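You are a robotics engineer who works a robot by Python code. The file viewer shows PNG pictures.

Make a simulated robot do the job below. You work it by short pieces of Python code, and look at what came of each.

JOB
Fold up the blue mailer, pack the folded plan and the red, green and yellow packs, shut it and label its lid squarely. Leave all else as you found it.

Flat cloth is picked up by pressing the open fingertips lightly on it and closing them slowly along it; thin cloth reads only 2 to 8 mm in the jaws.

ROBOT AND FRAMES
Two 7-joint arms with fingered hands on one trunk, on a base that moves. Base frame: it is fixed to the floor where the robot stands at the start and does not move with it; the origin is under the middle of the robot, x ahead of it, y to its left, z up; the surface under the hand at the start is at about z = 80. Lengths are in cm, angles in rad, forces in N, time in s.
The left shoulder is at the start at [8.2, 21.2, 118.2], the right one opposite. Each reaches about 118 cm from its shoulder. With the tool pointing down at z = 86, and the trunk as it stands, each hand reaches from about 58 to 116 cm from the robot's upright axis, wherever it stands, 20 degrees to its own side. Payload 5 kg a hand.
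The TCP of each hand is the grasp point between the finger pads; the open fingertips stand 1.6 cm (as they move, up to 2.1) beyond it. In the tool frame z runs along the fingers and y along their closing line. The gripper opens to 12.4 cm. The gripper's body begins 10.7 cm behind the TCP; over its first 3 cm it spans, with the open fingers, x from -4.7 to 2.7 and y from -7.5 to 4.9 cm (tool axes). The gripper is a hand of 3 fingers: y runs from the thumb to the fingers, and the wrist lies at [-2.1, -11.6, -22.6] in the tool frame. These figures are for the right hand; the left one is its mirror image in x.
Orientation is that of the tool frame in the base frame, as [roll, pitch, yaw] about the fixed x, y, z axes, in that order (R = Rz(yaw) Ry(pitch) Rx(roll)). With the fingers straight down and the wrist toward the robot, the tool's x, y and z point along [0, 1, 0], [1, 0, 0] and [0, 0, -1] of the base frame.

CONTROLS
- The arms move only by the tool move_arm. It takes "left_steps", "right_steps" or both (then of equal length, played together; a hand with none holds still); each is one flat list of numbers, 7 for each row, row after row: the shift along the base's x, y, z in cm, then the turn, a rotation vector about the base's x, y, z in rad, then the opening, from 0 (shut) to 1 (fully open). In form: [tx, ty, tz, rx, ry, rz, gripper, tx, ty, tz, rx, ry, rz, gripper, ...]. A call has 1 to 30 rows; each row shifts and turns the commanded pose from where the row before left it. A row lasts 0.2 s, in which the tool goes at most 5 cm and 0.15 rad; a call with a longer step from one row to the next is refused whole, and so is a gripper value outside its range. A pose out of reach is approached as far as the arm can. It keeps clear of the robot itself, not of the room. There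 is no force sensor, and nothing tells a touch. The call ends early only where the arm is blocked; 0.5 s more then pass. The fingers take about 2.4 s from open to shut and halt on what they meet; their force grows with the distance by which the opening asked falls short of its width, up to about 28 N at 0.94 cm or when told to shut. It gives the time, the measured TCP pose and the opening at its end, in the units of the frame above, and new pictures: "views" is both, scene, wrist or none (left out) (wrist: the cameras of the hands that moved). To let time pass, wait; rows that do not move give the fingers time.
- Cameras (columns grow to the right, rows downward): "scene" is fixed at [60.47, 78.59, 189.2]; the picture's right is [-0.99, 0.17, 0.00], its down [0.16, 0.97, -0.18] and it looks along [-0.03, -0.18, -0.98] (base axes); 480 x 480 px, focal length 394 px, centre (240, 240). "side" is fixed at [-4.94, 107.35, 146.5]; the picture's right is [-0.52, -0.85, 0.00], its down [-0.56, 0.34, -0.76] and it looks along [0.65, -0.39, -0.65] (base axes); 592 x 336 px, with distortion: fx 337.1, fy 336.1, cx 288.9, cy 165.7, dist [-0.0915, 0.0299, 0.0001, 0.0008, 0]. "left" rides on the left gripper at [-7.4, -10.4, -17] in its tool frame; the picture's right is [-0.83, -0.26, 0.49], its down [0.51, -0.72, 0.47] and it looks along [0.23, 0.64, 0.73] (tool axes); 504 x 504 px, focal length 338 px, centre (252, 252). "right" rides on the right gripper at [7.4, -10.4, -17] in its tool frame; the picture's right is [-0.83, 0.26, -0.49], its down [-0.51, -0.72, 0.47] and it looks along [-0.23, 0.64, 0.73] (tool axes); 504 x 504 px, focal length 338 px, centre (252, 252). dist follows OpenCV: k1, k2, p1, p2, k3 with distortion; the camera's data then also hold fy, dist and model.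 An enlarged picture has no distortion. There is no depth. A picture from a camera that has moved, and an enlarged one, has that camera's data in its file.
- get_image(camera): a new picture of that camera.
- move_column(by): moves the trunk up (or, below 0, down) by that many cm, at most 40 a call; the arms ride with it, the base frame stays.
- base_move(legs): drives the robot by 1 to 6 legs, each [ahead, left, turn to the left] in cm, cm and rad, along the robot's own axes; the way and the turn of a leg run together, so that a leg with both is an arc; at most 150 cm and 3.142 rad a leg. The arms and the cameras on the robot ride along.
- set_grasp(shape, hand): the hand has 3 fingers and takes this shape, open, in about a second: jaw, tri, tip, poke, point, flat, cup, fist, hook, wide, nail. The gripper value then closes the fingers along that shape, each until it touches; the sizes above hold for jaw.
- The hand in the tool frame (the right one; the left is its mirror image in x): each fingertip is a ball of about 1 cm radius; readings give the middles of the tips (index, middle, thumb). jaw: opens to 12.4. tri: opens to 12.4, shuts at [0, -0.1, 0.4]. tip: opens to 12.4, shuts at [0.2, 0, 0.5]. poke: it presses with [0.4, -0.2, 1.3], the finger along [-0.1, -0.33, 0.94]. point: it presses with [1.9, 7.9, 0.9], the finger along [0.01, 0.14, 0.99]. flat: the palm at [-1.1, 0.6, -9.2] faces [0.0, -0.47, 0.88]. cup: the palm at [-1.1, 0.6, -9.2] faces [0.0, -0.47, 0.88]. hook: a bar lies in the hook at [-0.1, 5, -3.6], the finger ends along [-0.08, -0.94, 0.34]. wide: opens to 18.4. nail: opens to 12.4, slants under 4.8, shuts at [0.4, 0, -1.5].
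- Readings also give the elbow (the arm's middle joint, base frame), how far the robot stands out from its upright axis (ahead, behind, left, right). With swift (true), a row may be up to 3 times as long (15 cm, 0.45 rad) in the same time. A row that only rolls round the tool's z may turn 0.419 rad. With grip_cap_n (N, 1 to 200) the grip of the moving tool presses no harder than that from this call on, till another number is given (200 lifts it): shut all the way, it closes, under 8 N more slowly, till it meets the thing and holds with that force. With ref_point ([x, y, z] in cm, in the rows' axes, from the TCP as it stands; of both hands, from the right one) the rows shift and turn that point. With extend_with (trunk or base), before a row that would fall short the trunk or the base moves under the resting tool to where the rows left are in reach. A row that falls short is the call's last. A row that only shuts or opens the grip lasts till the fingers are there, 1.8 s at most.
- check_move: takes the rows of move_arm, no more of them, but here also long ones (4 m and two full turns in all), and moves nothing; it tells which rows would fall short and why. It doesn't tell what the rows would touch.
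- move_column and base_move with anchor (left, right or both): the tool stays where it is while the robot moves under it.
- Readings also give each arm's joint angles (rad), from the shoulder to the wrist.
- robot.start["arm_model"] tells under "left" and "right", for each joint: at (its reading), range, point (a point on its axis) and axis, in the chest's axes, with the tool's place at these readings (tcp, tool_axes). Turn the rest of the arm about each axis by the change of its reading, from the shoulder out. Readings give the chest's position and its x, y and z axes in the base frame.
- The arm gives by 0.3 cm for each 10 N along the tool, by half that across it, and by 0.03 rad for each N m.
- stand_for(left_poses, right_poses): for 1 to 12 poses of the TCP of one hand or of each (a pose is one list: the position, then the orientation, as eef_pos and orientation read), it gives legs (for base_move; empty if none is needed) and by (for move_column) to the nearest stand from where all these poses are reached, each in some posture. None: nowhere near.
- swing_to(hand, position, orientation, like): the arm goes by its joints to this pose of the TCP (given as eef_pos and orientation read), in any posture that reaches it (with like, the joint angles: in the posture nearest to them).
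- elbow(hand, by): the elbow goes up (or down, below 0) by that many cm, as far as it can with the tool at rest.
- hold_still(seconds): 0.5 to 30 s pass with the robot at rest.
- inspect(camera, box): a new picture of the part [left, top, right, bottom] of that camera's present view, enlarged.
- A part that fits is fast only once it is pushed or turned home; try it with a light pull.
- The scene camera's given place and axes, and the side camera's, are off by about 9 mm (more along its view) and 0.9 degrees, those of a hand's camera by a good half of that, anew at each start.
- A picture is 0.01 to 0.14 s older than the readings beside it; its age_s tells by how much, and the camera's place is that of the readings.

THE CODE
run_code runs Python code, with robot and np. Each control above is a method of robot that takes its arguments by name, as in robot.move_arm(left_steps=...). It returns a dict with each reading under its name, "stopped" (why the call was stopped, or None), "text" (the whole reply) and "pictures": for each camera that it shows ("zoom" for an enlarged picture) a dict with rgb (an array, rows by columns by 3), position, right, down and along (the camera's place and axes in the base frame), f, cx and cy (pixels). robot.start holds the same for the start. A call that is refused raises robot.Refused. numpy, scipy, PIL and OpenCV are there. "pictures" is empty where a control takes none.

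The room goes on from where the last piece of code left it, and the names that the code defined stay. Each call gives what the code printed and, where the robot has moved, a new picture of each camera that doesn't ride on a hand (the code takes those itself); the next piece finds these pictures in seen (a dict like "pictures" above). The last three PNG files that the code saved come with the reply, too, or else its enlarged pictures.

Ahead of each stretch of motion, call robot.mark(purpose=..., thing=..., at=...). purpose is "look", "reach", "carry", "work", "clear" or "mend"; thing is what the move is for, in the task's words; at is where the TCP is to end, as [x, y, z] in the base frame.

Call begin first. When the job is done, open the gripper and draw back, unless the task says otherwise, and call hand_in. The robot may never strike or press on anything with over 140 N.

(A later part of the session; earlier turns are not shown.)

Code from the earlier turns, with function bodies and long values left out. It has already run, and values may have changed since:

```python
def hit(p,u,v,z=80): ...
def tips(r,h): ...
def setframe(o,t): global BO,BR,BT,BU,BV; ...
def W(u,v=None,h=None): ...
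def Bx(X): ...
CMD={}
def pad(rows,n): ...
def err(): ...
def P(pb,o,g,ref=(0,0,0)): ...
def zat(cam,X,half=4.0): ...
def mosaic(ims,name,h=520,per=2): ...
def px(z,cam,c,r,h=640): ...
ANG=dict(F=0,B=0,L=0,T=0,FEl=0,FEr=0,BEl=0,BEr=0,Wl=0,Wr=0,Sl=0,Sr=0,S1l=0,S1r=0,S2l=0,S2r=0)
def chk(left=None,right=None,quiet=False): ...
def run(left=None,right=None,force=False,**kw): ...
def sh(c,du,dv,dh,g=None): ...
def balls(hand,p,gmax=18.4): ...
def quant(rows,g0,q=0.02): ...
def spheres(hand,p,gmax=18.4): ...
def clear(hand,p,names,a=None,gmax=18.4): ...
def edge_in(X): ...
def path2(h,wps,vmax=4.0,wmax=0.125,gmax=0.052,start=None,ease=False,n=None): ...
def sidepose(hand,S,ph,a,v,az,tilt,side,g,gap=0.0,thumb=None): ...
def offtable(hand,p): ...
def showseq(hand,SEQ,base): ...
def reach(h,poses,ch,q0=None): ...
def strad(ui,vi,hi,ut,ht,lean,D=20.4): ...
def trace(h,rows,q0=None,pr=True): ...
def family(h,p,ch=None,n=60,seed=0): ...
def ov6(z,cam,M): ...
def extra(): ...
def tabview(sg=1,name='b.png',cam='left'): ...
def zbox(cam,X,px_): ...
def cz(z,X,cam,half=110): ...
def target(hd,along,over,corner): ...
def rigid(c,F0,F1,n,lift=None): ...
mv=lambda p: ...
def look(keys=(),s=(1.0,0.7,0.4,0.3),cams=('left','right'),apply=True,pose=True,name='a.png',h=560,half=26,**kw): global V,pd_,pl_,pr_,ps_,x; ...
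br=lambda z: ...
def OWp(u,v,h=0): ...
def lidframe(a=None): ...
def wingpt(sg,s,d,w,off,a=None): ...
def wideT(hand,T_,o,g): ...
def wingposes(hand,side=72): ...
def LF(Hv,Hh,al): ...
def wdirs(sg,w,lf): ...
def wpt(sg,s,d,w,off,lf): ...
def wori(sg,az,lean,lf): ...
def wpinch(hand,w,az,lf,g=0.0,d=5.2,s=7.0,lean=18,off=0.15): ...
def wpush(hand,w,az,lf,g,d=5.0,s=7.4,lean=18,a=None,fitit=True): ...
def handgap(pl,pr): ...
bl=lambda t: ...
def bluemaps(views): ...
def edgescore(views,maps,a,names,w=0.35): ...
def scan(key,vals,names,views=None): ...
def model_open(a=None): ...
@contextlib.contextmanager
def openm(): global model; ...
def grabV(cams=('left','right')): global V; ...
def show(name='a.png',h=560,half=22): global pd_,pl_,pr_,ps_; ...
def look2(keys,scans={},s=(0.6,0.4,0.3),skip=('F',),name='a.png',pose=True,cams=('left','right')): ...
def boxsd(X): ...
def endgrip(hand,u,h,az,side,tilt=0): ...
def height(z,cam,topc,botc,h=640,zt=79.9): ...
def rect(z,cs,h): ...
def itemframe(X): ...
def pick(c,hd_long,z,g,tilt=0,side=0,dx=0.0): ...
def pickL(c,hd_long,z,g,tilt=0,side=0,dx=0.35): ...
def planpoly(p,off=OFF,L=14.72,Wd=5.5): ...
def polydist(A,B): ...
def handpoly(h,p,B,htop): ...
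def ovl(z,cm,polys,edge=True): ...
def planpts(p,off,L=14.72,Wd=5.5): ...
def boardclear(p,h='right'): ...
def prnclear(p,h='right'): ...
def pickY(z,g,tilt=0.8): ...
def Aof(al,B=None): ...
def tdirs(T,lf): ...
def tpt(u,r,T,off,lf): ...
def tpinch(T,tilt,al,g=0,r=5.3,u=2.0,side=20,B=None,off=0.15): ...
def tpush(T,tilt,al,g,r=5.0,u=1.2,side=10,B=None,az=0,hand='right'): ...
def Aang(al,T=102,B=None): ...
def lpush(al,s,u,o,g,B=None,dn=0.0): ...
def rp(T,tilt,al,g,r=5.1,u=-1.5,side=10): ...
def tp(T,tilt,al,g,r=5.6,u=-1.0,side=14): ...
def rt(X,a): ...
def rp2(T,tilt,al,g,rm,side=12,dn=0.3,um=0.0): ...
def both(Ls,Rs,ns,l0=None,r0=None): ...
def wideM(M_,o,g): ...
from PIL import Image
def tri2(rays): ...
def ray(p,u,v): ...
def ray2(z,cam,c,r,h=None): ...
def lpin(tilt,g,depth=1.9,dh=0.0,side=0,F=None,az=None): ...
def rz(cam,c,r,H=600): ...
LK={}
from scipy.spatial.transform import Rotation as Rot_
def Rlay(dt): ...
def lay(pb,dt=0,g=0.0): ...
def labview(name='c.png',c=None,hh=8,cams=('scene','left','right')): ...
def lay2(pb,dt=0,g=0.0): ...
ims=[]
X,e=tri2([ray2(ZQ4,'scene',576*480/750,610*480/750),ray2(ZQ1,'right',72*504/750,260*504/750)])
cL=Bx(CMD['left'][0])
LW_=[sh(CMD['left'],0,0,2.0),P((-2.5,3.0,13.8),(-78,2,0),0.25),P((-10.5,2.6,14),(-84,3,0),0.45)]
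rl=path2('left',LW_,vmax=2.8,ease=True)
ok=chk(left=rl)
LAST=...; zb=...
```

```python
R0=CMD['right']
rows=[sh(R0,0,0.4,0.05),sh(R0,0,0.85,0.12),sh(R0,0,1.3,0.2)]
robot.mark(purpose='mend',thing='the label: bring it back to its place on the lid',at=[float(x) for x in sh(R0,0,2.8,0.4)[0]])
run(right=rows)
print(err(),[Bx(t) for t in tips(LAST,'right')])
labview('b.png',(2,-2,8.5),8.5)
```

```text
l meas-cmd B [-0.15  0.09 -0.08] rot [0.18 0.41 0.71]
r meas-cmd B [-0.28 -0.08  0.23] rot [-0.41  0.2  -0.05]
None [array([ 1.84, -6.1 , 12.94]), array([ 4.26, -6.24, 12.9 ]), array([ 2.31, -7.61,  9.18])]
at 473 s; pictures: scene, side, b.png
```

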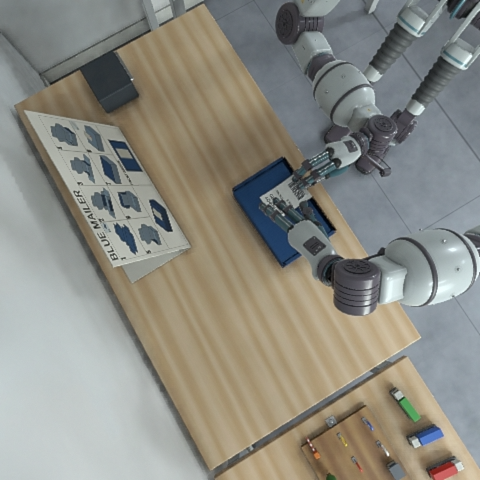

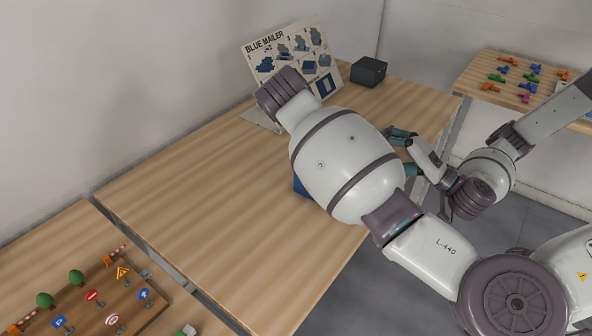

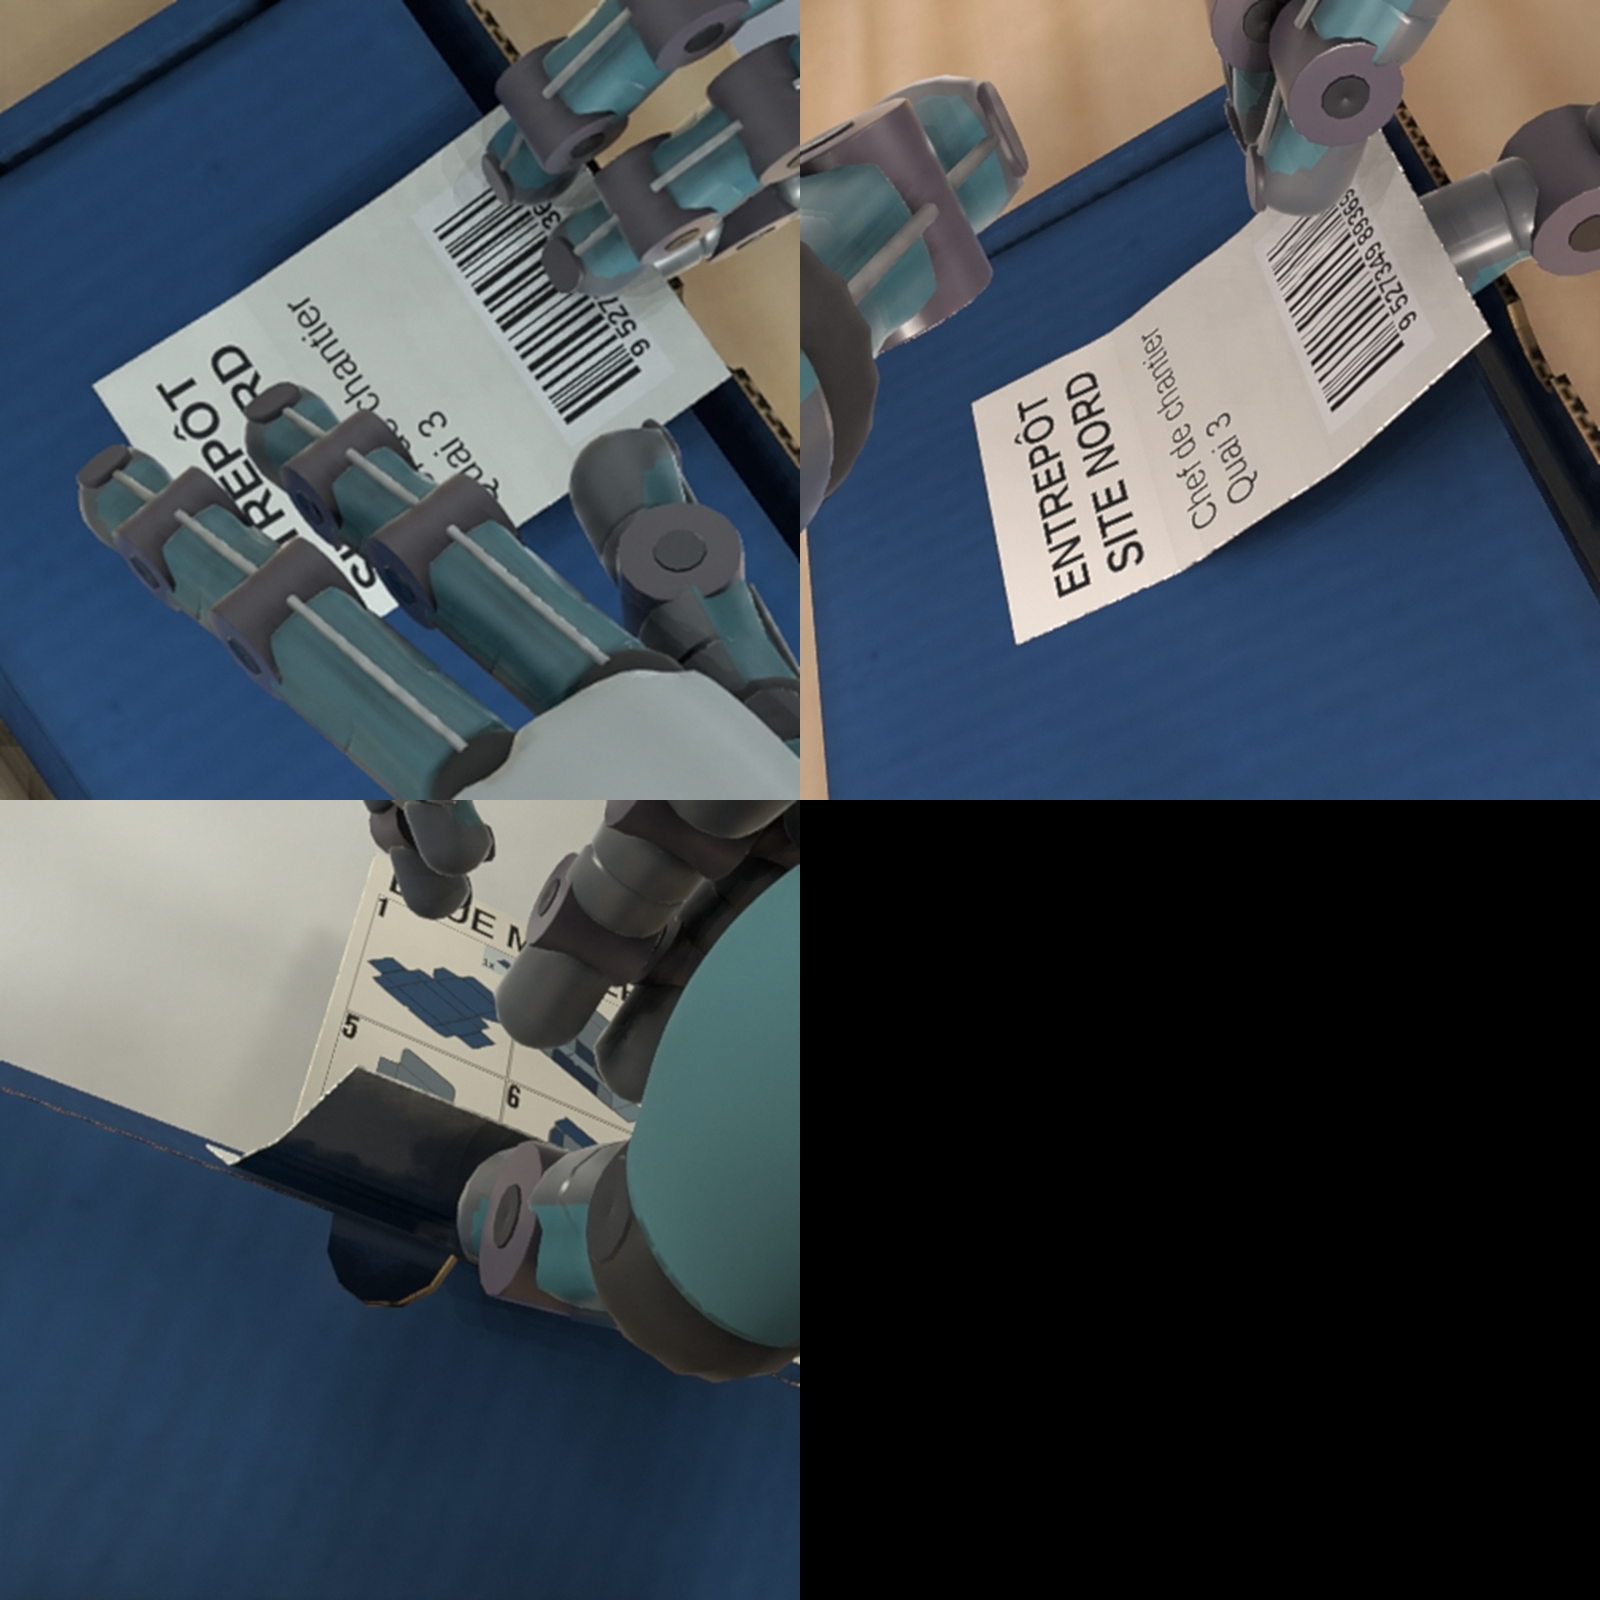

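```python
obs={'BL':[('left',217,645),('right',206,344)],'BR':[('scene',92,384),('left',171,402)],'FL':[('scene',732,377),('left',690,331),('right',358,267)]}
for k,o in obs.items():
    X,e=tri2([rz(*a,800) for a in o]); LK[k]=Bx(X); print(k,Bx(X),e)
print(Bx(hit(*px(ZV_left,'left',217,645,800),88.0)),Bx(hit(*px(ZV_left,'left',171,402,800),88.0)),Bx(hit(*px(ZV_scene,'scene',92,384,800),88.0)))
z=zat('left',W(np.array([1,0,8.3])),5); z2=zat('right',W(np.array([0,-5,9])),4)
mosaic([z['rgb'],br(z2)],'c.png',800,2)
```

```text
BL [-1.41  3.45  8.06] [0.06, 0.06]
BR [6.22 3.32 8.1 ] [0.06, 0.06]
FL [-1.51 -7.58 10.22] [0.04, 0.07, 0.04]
[-1.51  3.43  8.1 ] [6.18 3.37 8.1 ] [6.26 3.27 8.1 ]
at 473 s; pictures: c.png
```

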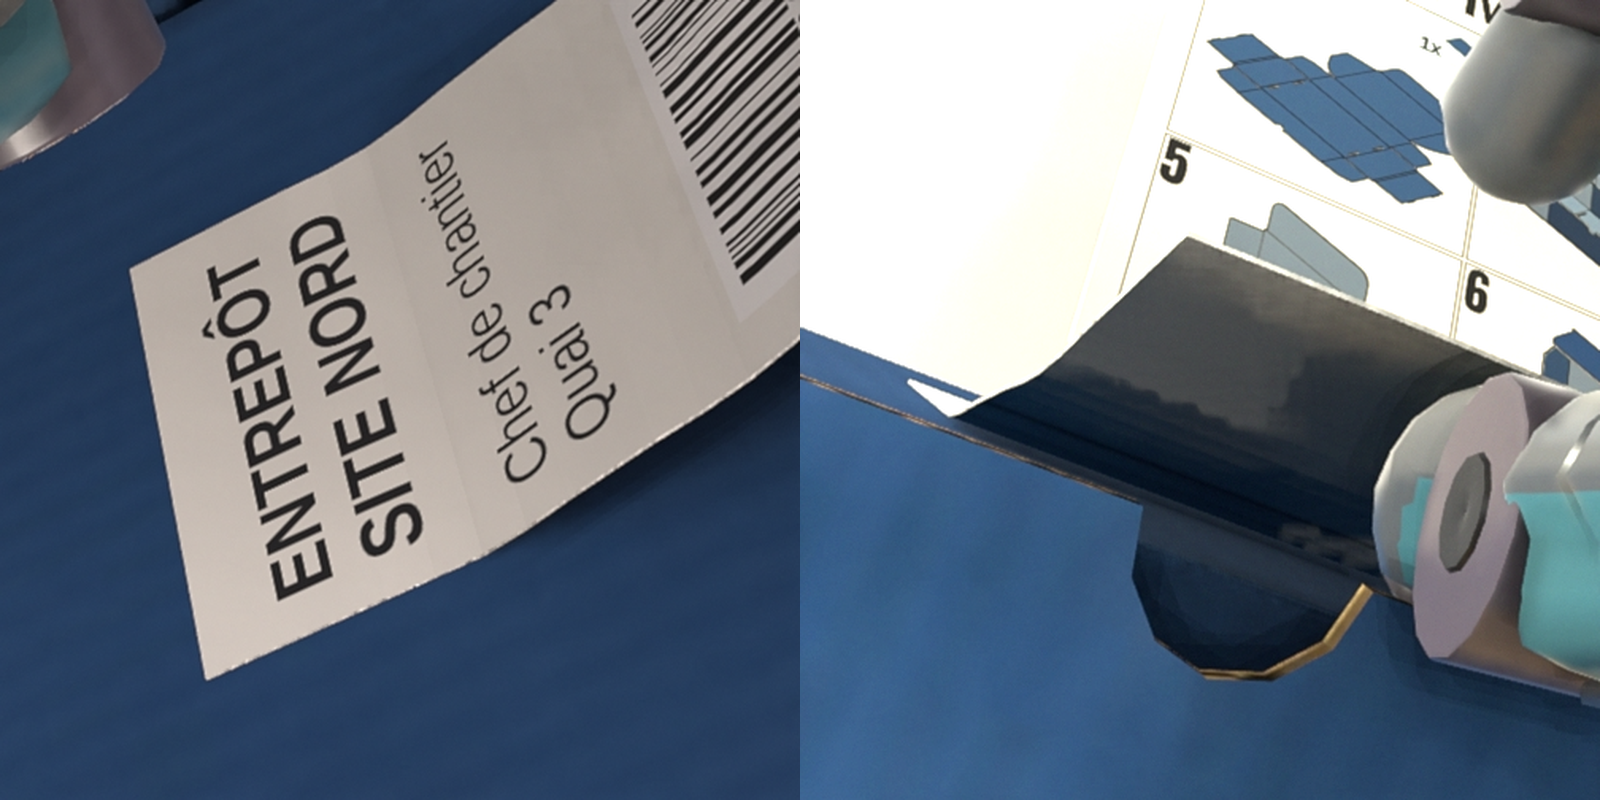

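```python
FT=np.array(LAST['left_fingertips'])
def flatM(M_,o,i=1):
    p=P((0,0,0),o,1.0); Rb=BR.T@p[1]
    return P(tuple(np.array(M_,float)-Rb@FT[i]),o,1.0)
def ftips(p): return (Bx(p[0])+((BR.T@p[1])@FT.T).T)
for sd in (-10,10): print(sd,ftips(flatM((-3.8,4.5,9.0),(-84,2,sd))))
print(ftips(CMD['left']))
```

```text
-10 [[-4.77  1.45 10.08]
 [-3.8   4.5   9.  ]
 [-9.48 -2.09 13.31]]
10 [[-4.71  1.25  9.01]
 [-3.8   4.5   9.  ]
 [-9.27 -3.27 10.99]]
[[ 1.31  2.25 17.63]
 [ 2.25  5.45 17.09]
 [-3.37 -1.84 20.19]]
at 473 s; pictures: none, as the robot has not moved
```

```python
print(FT)
oF=(-84,0,9)
Lh=flatM((-3.7,4.6,8.7),oF); print(ftips(Lh))
rl=path2('left',[sh(Lh,0.5,0,4),sh(Lh,0,0,1.3)],vmax=2.2)+[sh(Lh,0,0,0.6),Lh]
R0=CMD['right']
Rin=sh(R0,0.1,1.45,0.15)
rr=pad(path2('right',[Rin],n=4),len(rl))
print(len(rl),clear('right',Rin,['L','F']),chk(left=rl,right=rr))
robot.mark(purpose='mend',thing='the label: hold the lid and take the label again',at=[float(x) for x in Lh[0]])
run(left=rl,right=rr)
print(err(),[Bx(t) for t in tips(LAST,'right')],[Bx(t) for t in tips(LAST,'left')])
labview('b.png',(2,-2,9),8.5)
```

```text
[[-1.58 11.88 -3.01]
 [ 1.5  13.12 -2.41]
 [-5.16  6.94 -5.83]]
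[[-4.61  1.35  8.81]
 [-3.7   4.6   8.7 ]
 [-9.1  -3.12 11.04]]
CHECK: every row is in reach
7 {'L': (0.73, 'tdist', [2.6, -5.9, 7.4]), 'F': (0.76, 'tdist', [2.6, -8.5, 7.8])} True
l meas-cmd B [-0.3   0.01  0.16] rot [-0.01  0.09  0.55]
r meas-cmd B [-0.13 -0.05  0.11] rot [-0.24  0.08 -0.  ]
None [array([ 2.09, -4.62, 12.97]), array([ 4.51, -4.76, 12.93]), array([ 2.57, -6.13,  9.21])] [array([-4.9 ,  1.48,  8.96]), array([-3.95,  4.75,  8.94]), array([-9.35, -3.03, 11.19])]
at 475 s; pictures: scene, side, b.png
```

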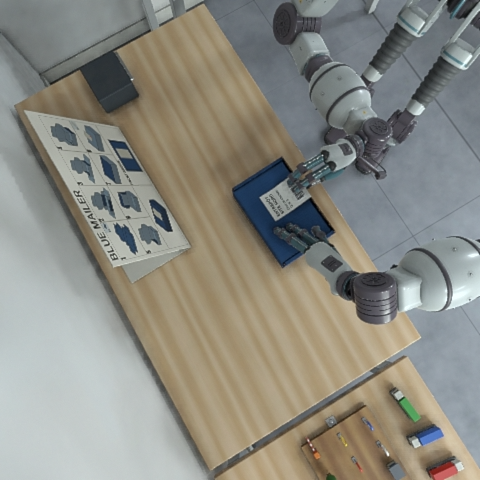

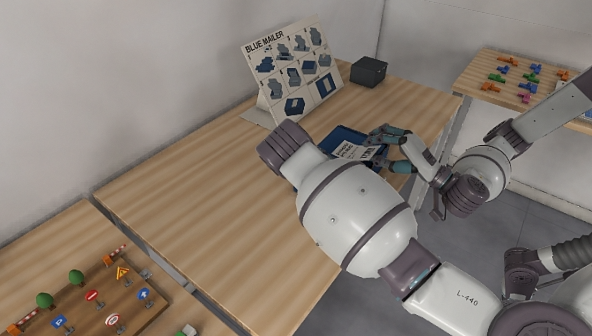

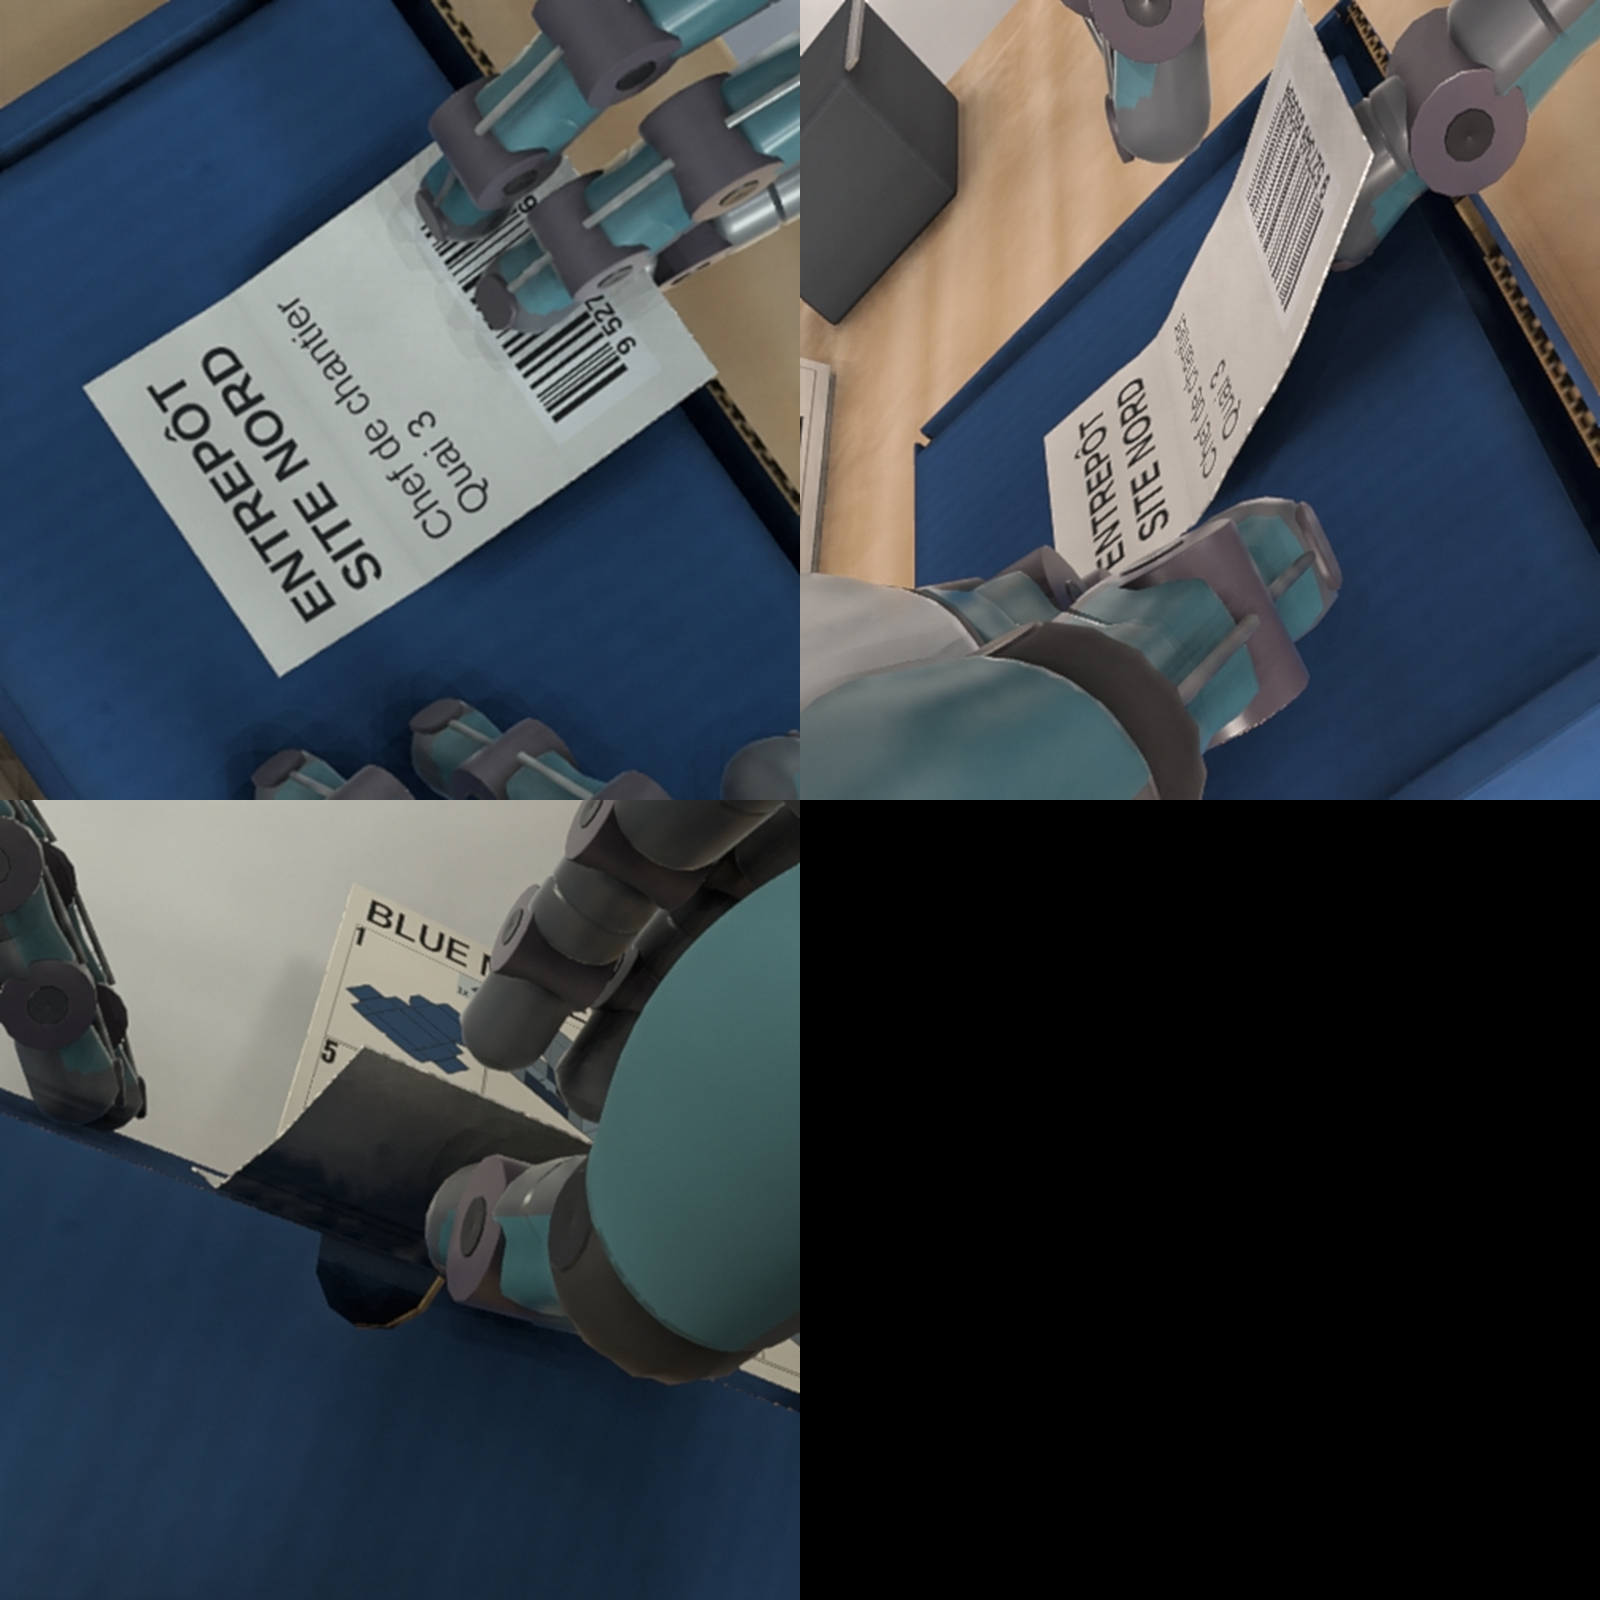

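```python
Rg=(CMD['right'][0],CMD['right'][1],0.0)
run(right=[Rg],grip_cap_n=14)
print(err(),LAST['right_finger_gap'],[Bx(t) for t in tips(LAST,'right')],LAST['right_fingertips'])
labview('b.png',(2,-2,9),8.5)
cR=Bx(CMD['right'][0]); Rh2=BR.T@CMD['right'][1]; print(cR)
```

```text
l meas-cmd B [-0.25  0.22  0.02] rot [ 0.21 -0.35  0.31]
r meas-cmd B [-0.23  0.04  0.02] rot [-0.02  0.01 -0.02]
None 0.01 [array([ 1.78, -4.9 , 11.66]), array([ 4.34, -5.12, 11.48]), array([ 2.42, -5.56, 10.29])] [[0.89, 0.49, 0.57], [-1.69, 0.5, 0.48], [0.1, -0.95, 0.43]]
[ 2.83 -5.69 11.3 ]
at 477 s; pictures: scene, side, b.png
```

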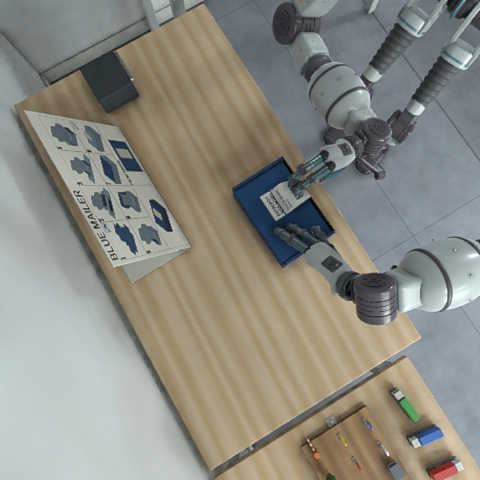

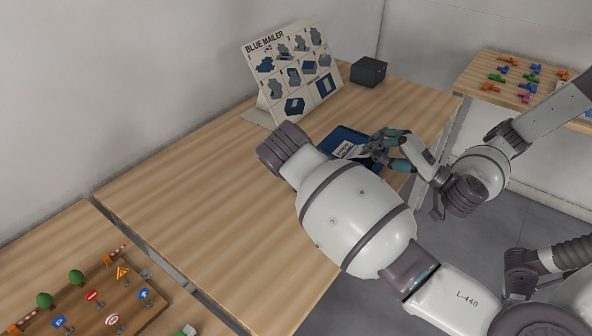

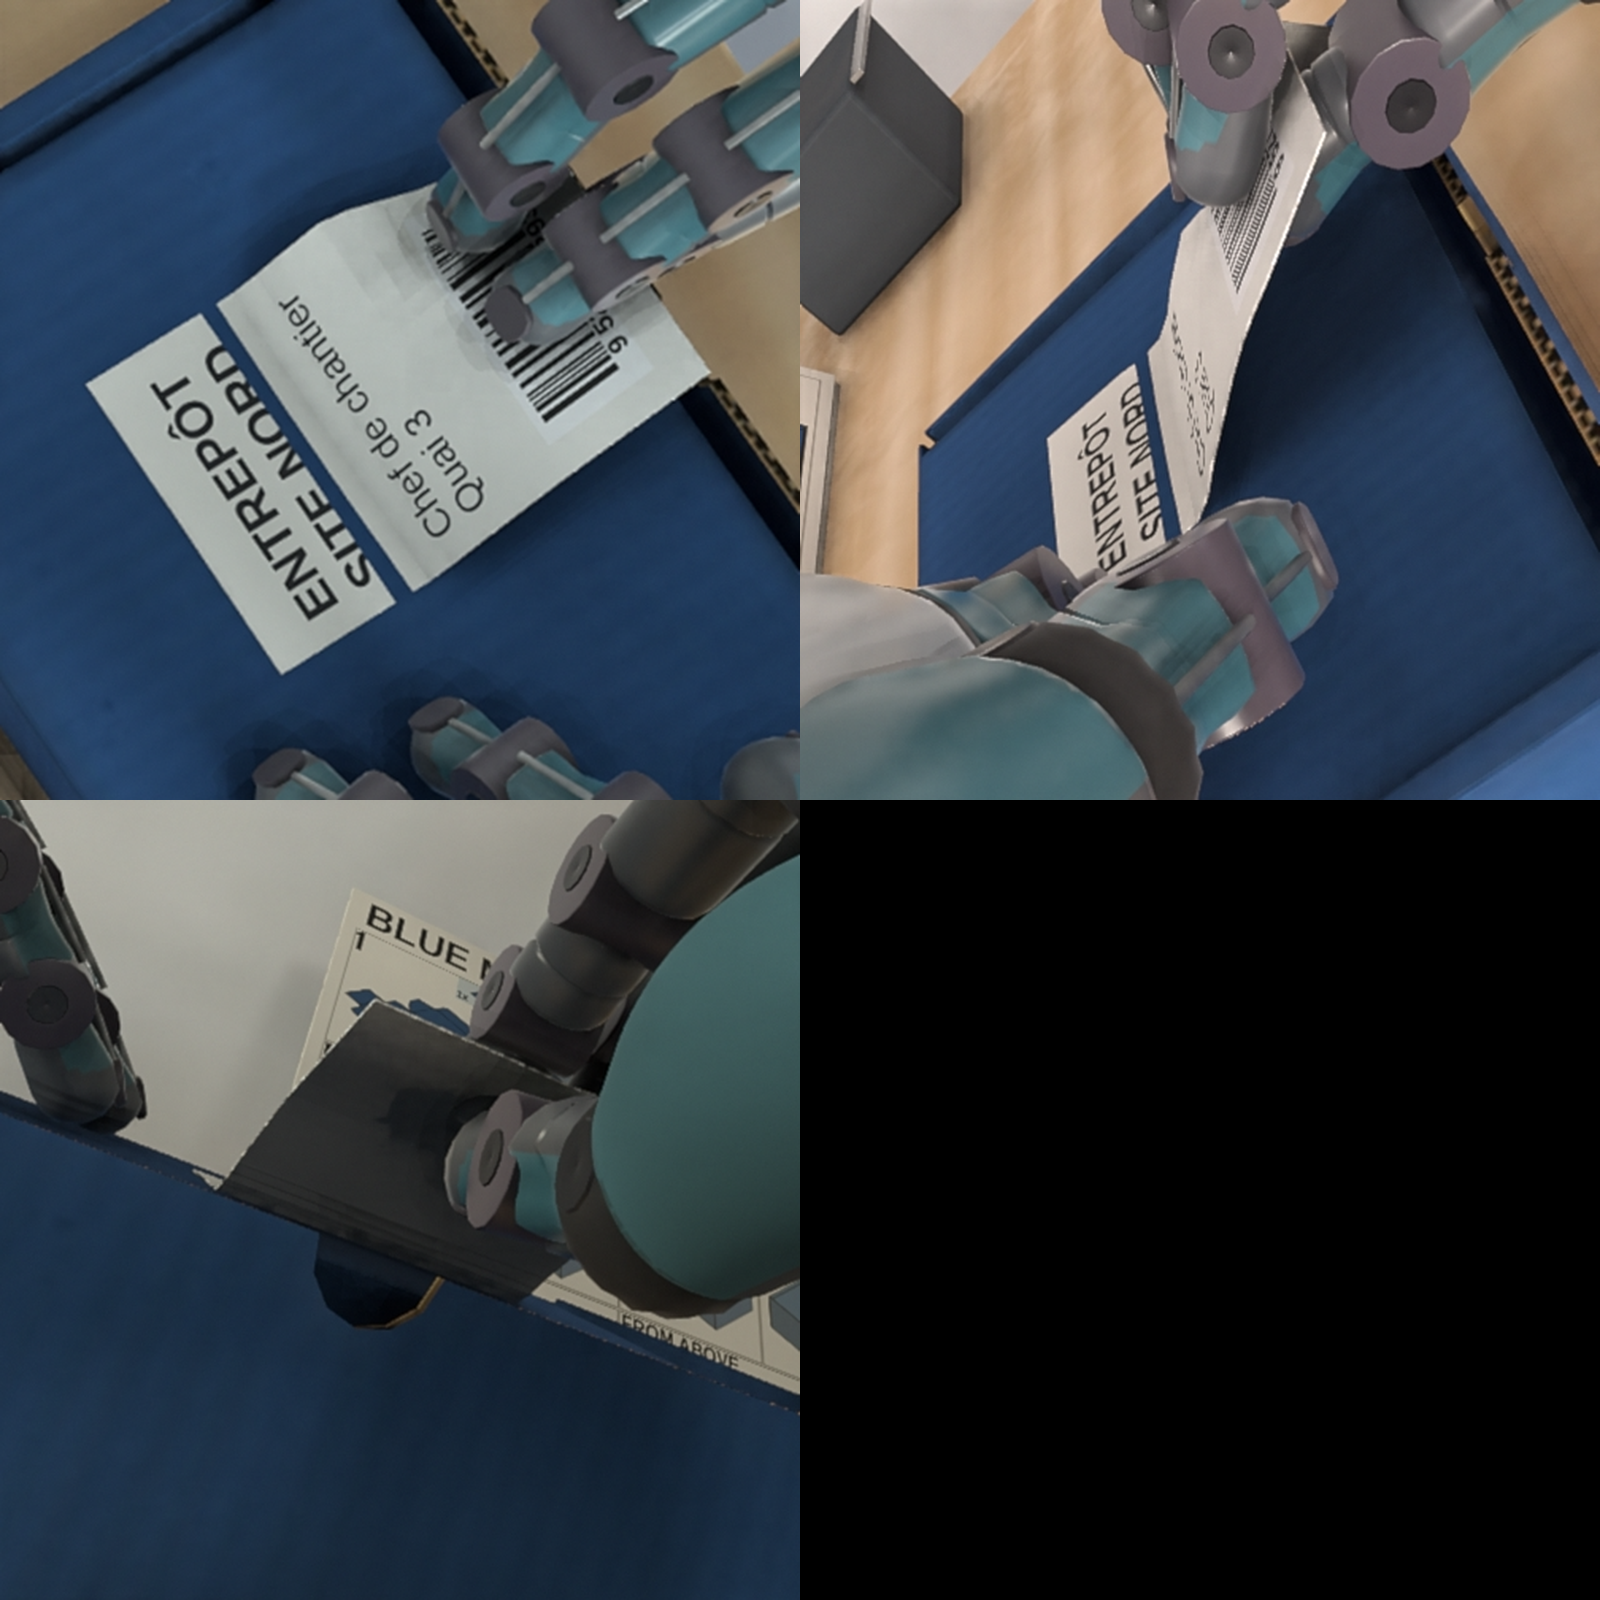

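```python
def lay3(pb,dt=0,g=0.0,yaw=0,roll=0): return (W(np.array(pb,float)),BR@Rot_.from_rotvec([0,0,np.radians(yaw)]).as_matrix()@Rot_.from_rotvec([0,np.radians(roll),0]).as_matrix()@Rot_.from_rotvec([np.radians(dt),0,0]).as_matrix()@Rh2,g)
rows=[lay3((2.83,-5.3,11.85),-3),lay3((2.83,-4.85,12.4),-6),lay3((2.83,-4.4,12.9),-9),lay3((2.83,-4.1,13.35),-11),lay3((2.83,-3.95,13.8),-12)]
robot.mark(purpose='mend',thing='the label: peel it off the lid',at=[float(x) for x in rows[-1][0]])
run(right=rows)
print(err(),LAST['right_finger_gap'],[Bx(t) for t in tips(LAST,'right')],LAST['right_fingertips'])
labview('b.png',(2,-1,10),8.5)
```

```text
l meas-cmd B [-0.22  0.11  0.21] rot [ 0.2  -0.87  0.28]
r meas-cmd B [-0.27 -0.03 -0.14] rot [-0.34 -0.23 -0.04]
None 0.01 [array([ 1.87, -3.25, 13.85]), array([ 4.13, -3.46, 13.78]), array([ 2.45, -4.26, 12.68])] [[0.76, 0.49, 0.5], [-1.51, 0.53, 0.42], [0.03, -0.98, 0.29]]
at 478 s; pictures: scene, side, b.png
```

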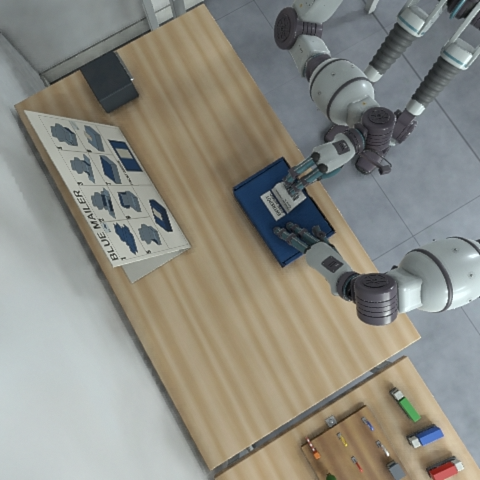

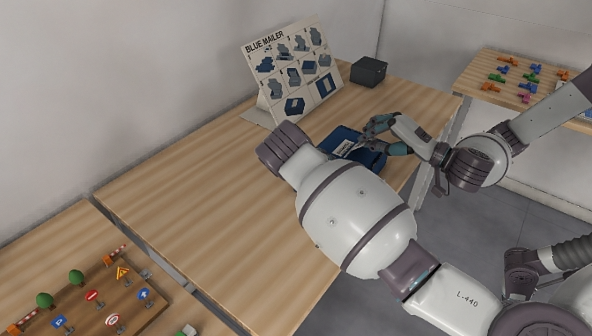

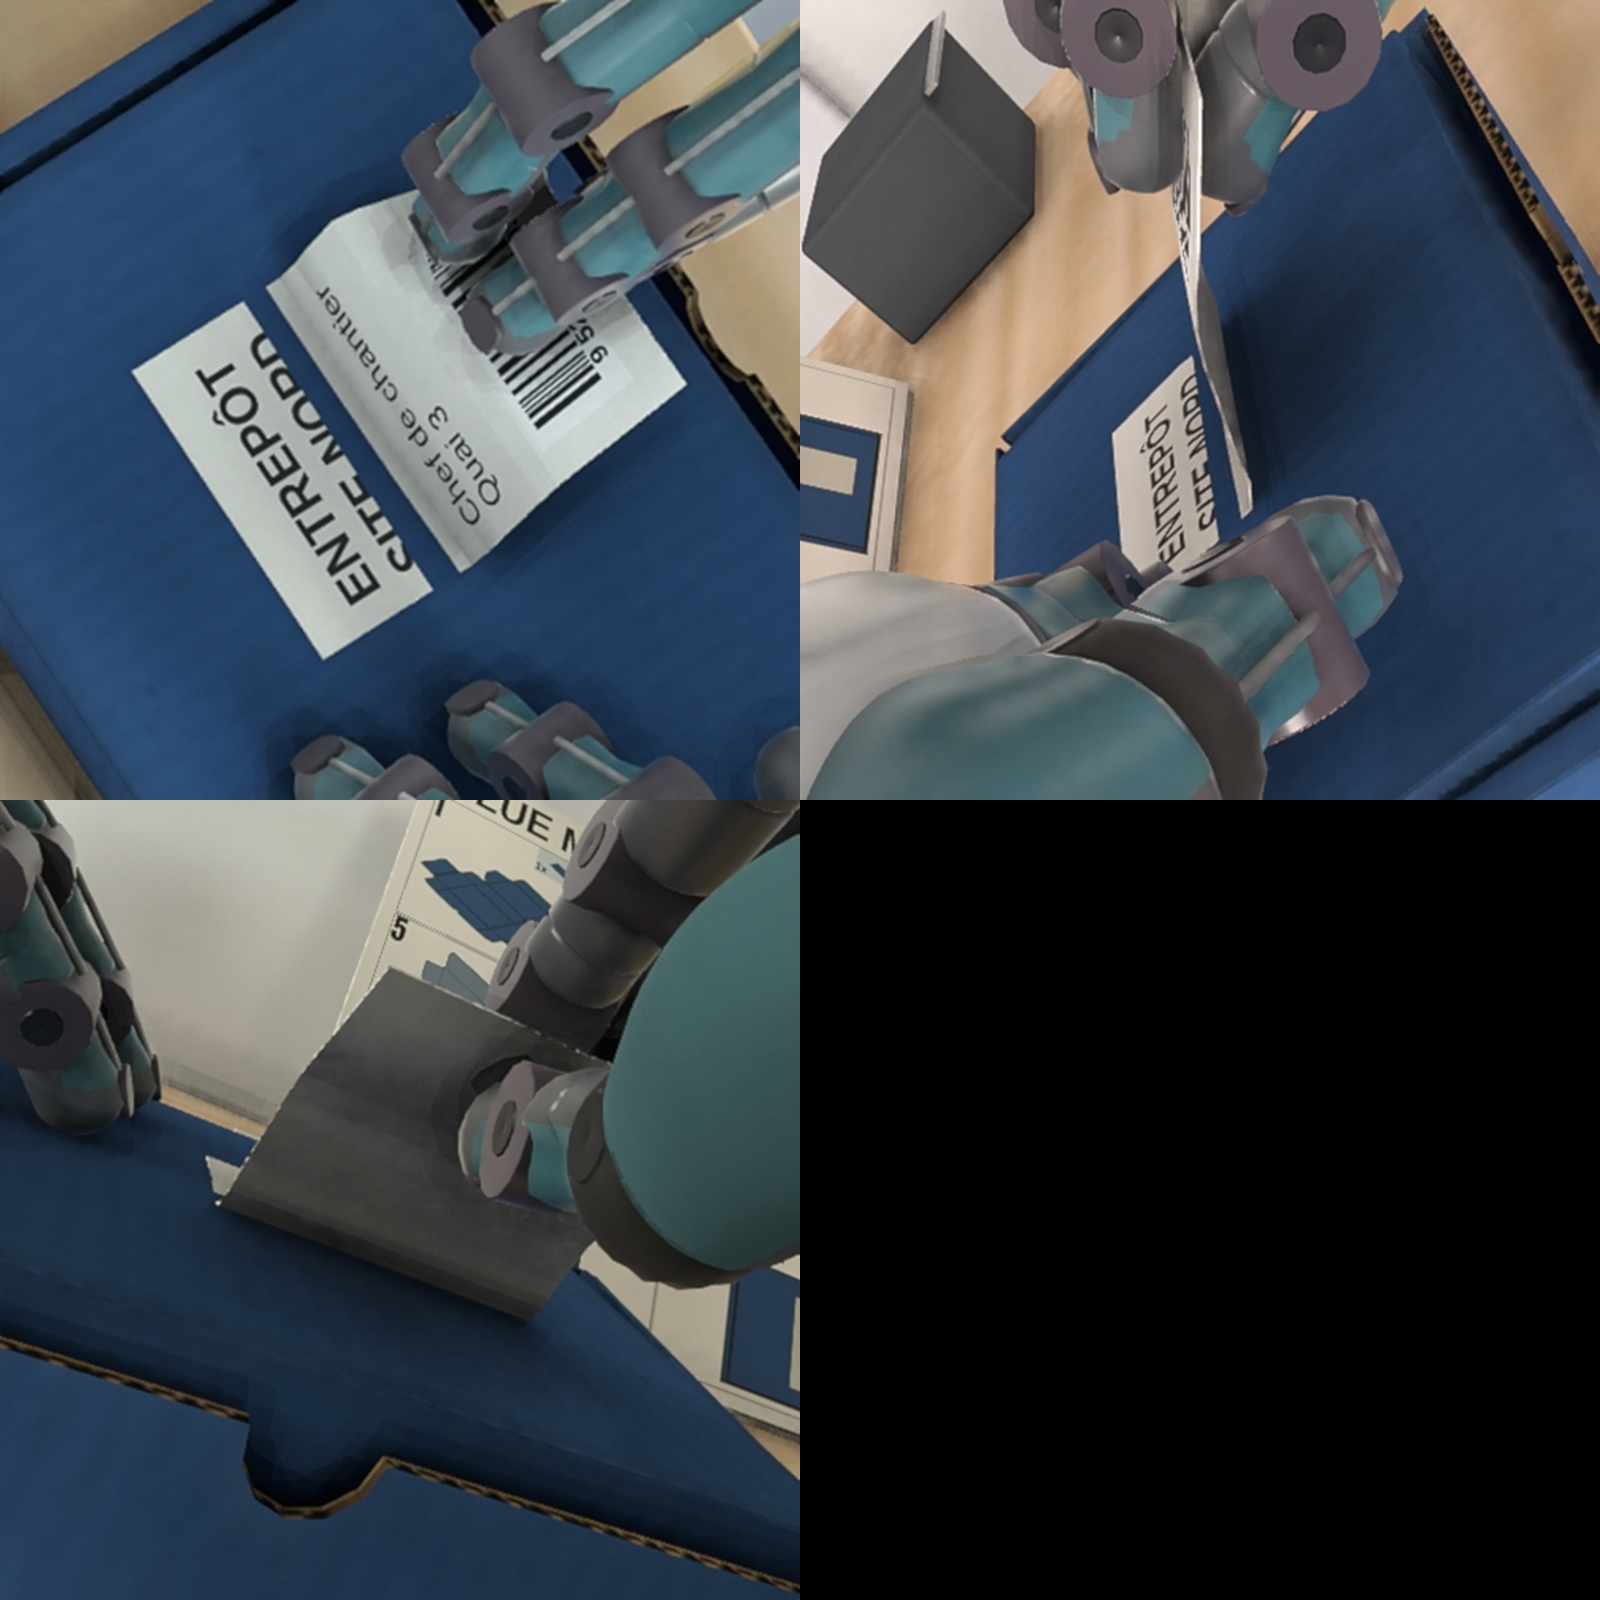

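```python
Lh2=sh(CMD['left'],0,0,-0.4)
rows=[CMD['right'],lay3((2.83,-3.85,14.1),-13),lay3((2.83,-3.75,14.4),-14)]
run(left=[sh(CMD['left'],0,0,-0.3),Lh2,Lh2],right=rows)
print(err(),LAST['right_finger_gap'],[Bx(t) for t in tips(LAST,'right')],[Bx(t) for t in tips(LAST,'left')])
labview('b.png',(2,-1,10),8.5)
```

```text
l meas-cmd B [-0.2   0.02  0.25] rot [ 0.4  -1.01  0.43]
r meas-cmd B [-0.23 -0.08  0.03] rot [-0.18 -0.2   0.04]
None 0.01 [array([ 1.9 , -3.08, 14.6 ]), array([ 4.17, -3.15, 14.53]), array([ 2.48, -4.13, 13.46])] [array([-4.83,  1.36,  8.98]), array([-3.94,  4.72,  8.76]), array([-9.35, -3.08, 10.99])]
at 480 s; pictures: scene, side, b.png
```

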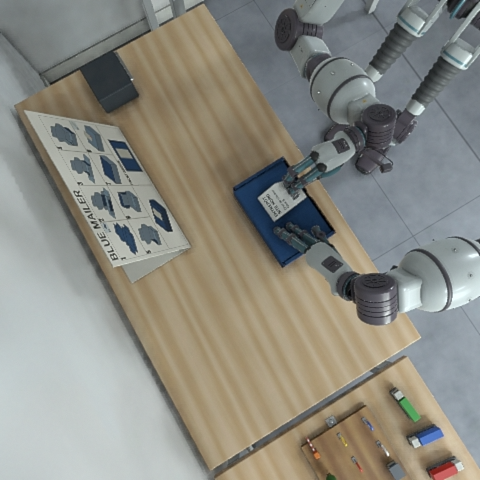

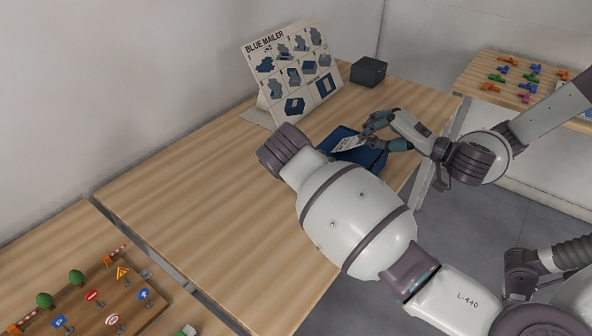

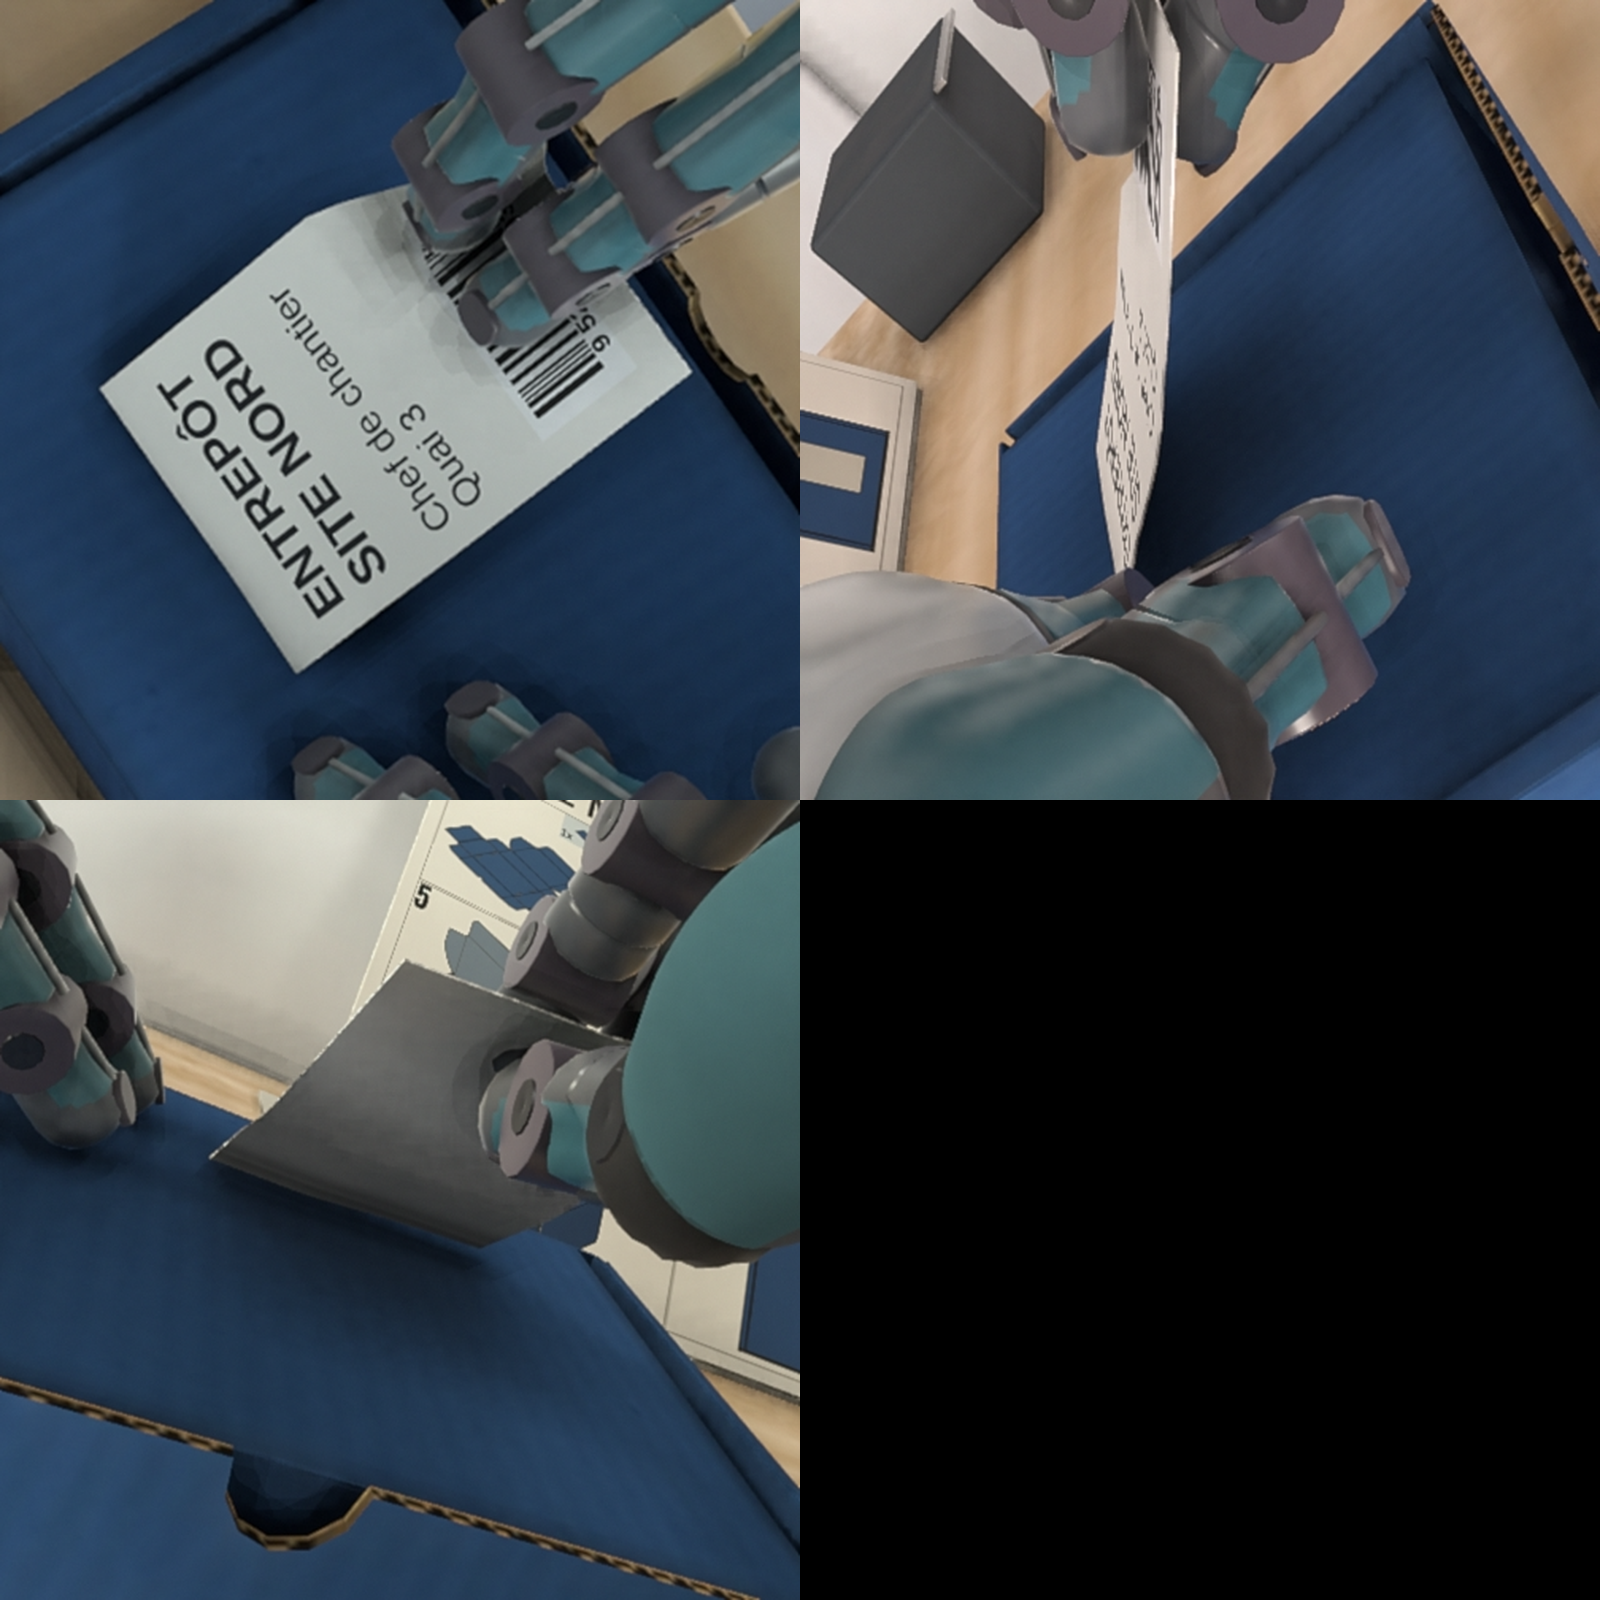

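```python
WP=[lay3((2.83,-3.6,15.4),-9),lay3((2.6,-2.4,15.4),-2),lay3((2.5,-2.1,15.0),2)]
rows=path2('right',WP,vmax=1.0,wmax=0.07)
print(len(rows))
robot.mark(purpose='mend',thing='the label: lay it again at its place on the lid',at=[float(x) for x in lay3((2.5,-3.3,11.5))[0]])
run(right=rows)
print(err(),LAST['right_finger_gap'],[Bx(t) for t in tips(LAST,'right')])
labview('b.png',(2,1,11),8.5)
zb=zat('scene',W(np.array([0,0,8.])),15)
Image.fromarray(br(zb)).resize((1200,1200),Image.BICUBIC).save('c.png')
```

```text
4
l meas-cmd B [-0.25  0.02  0.25] rot [ 0.4  -1.01  0.43]
r meas-cmd B [-0.19 -0.13  0.25] rot [-0.08 -0.16 -0.3 ]
None 0.01 [array([ 1.43, -1.53, 15.62]), array([ 3.89, -1.62, 15.53]), array([ 2.11, -2.08, 14.1 ])]
at 481 s; pictures: scene, side, b.png, c.png
```

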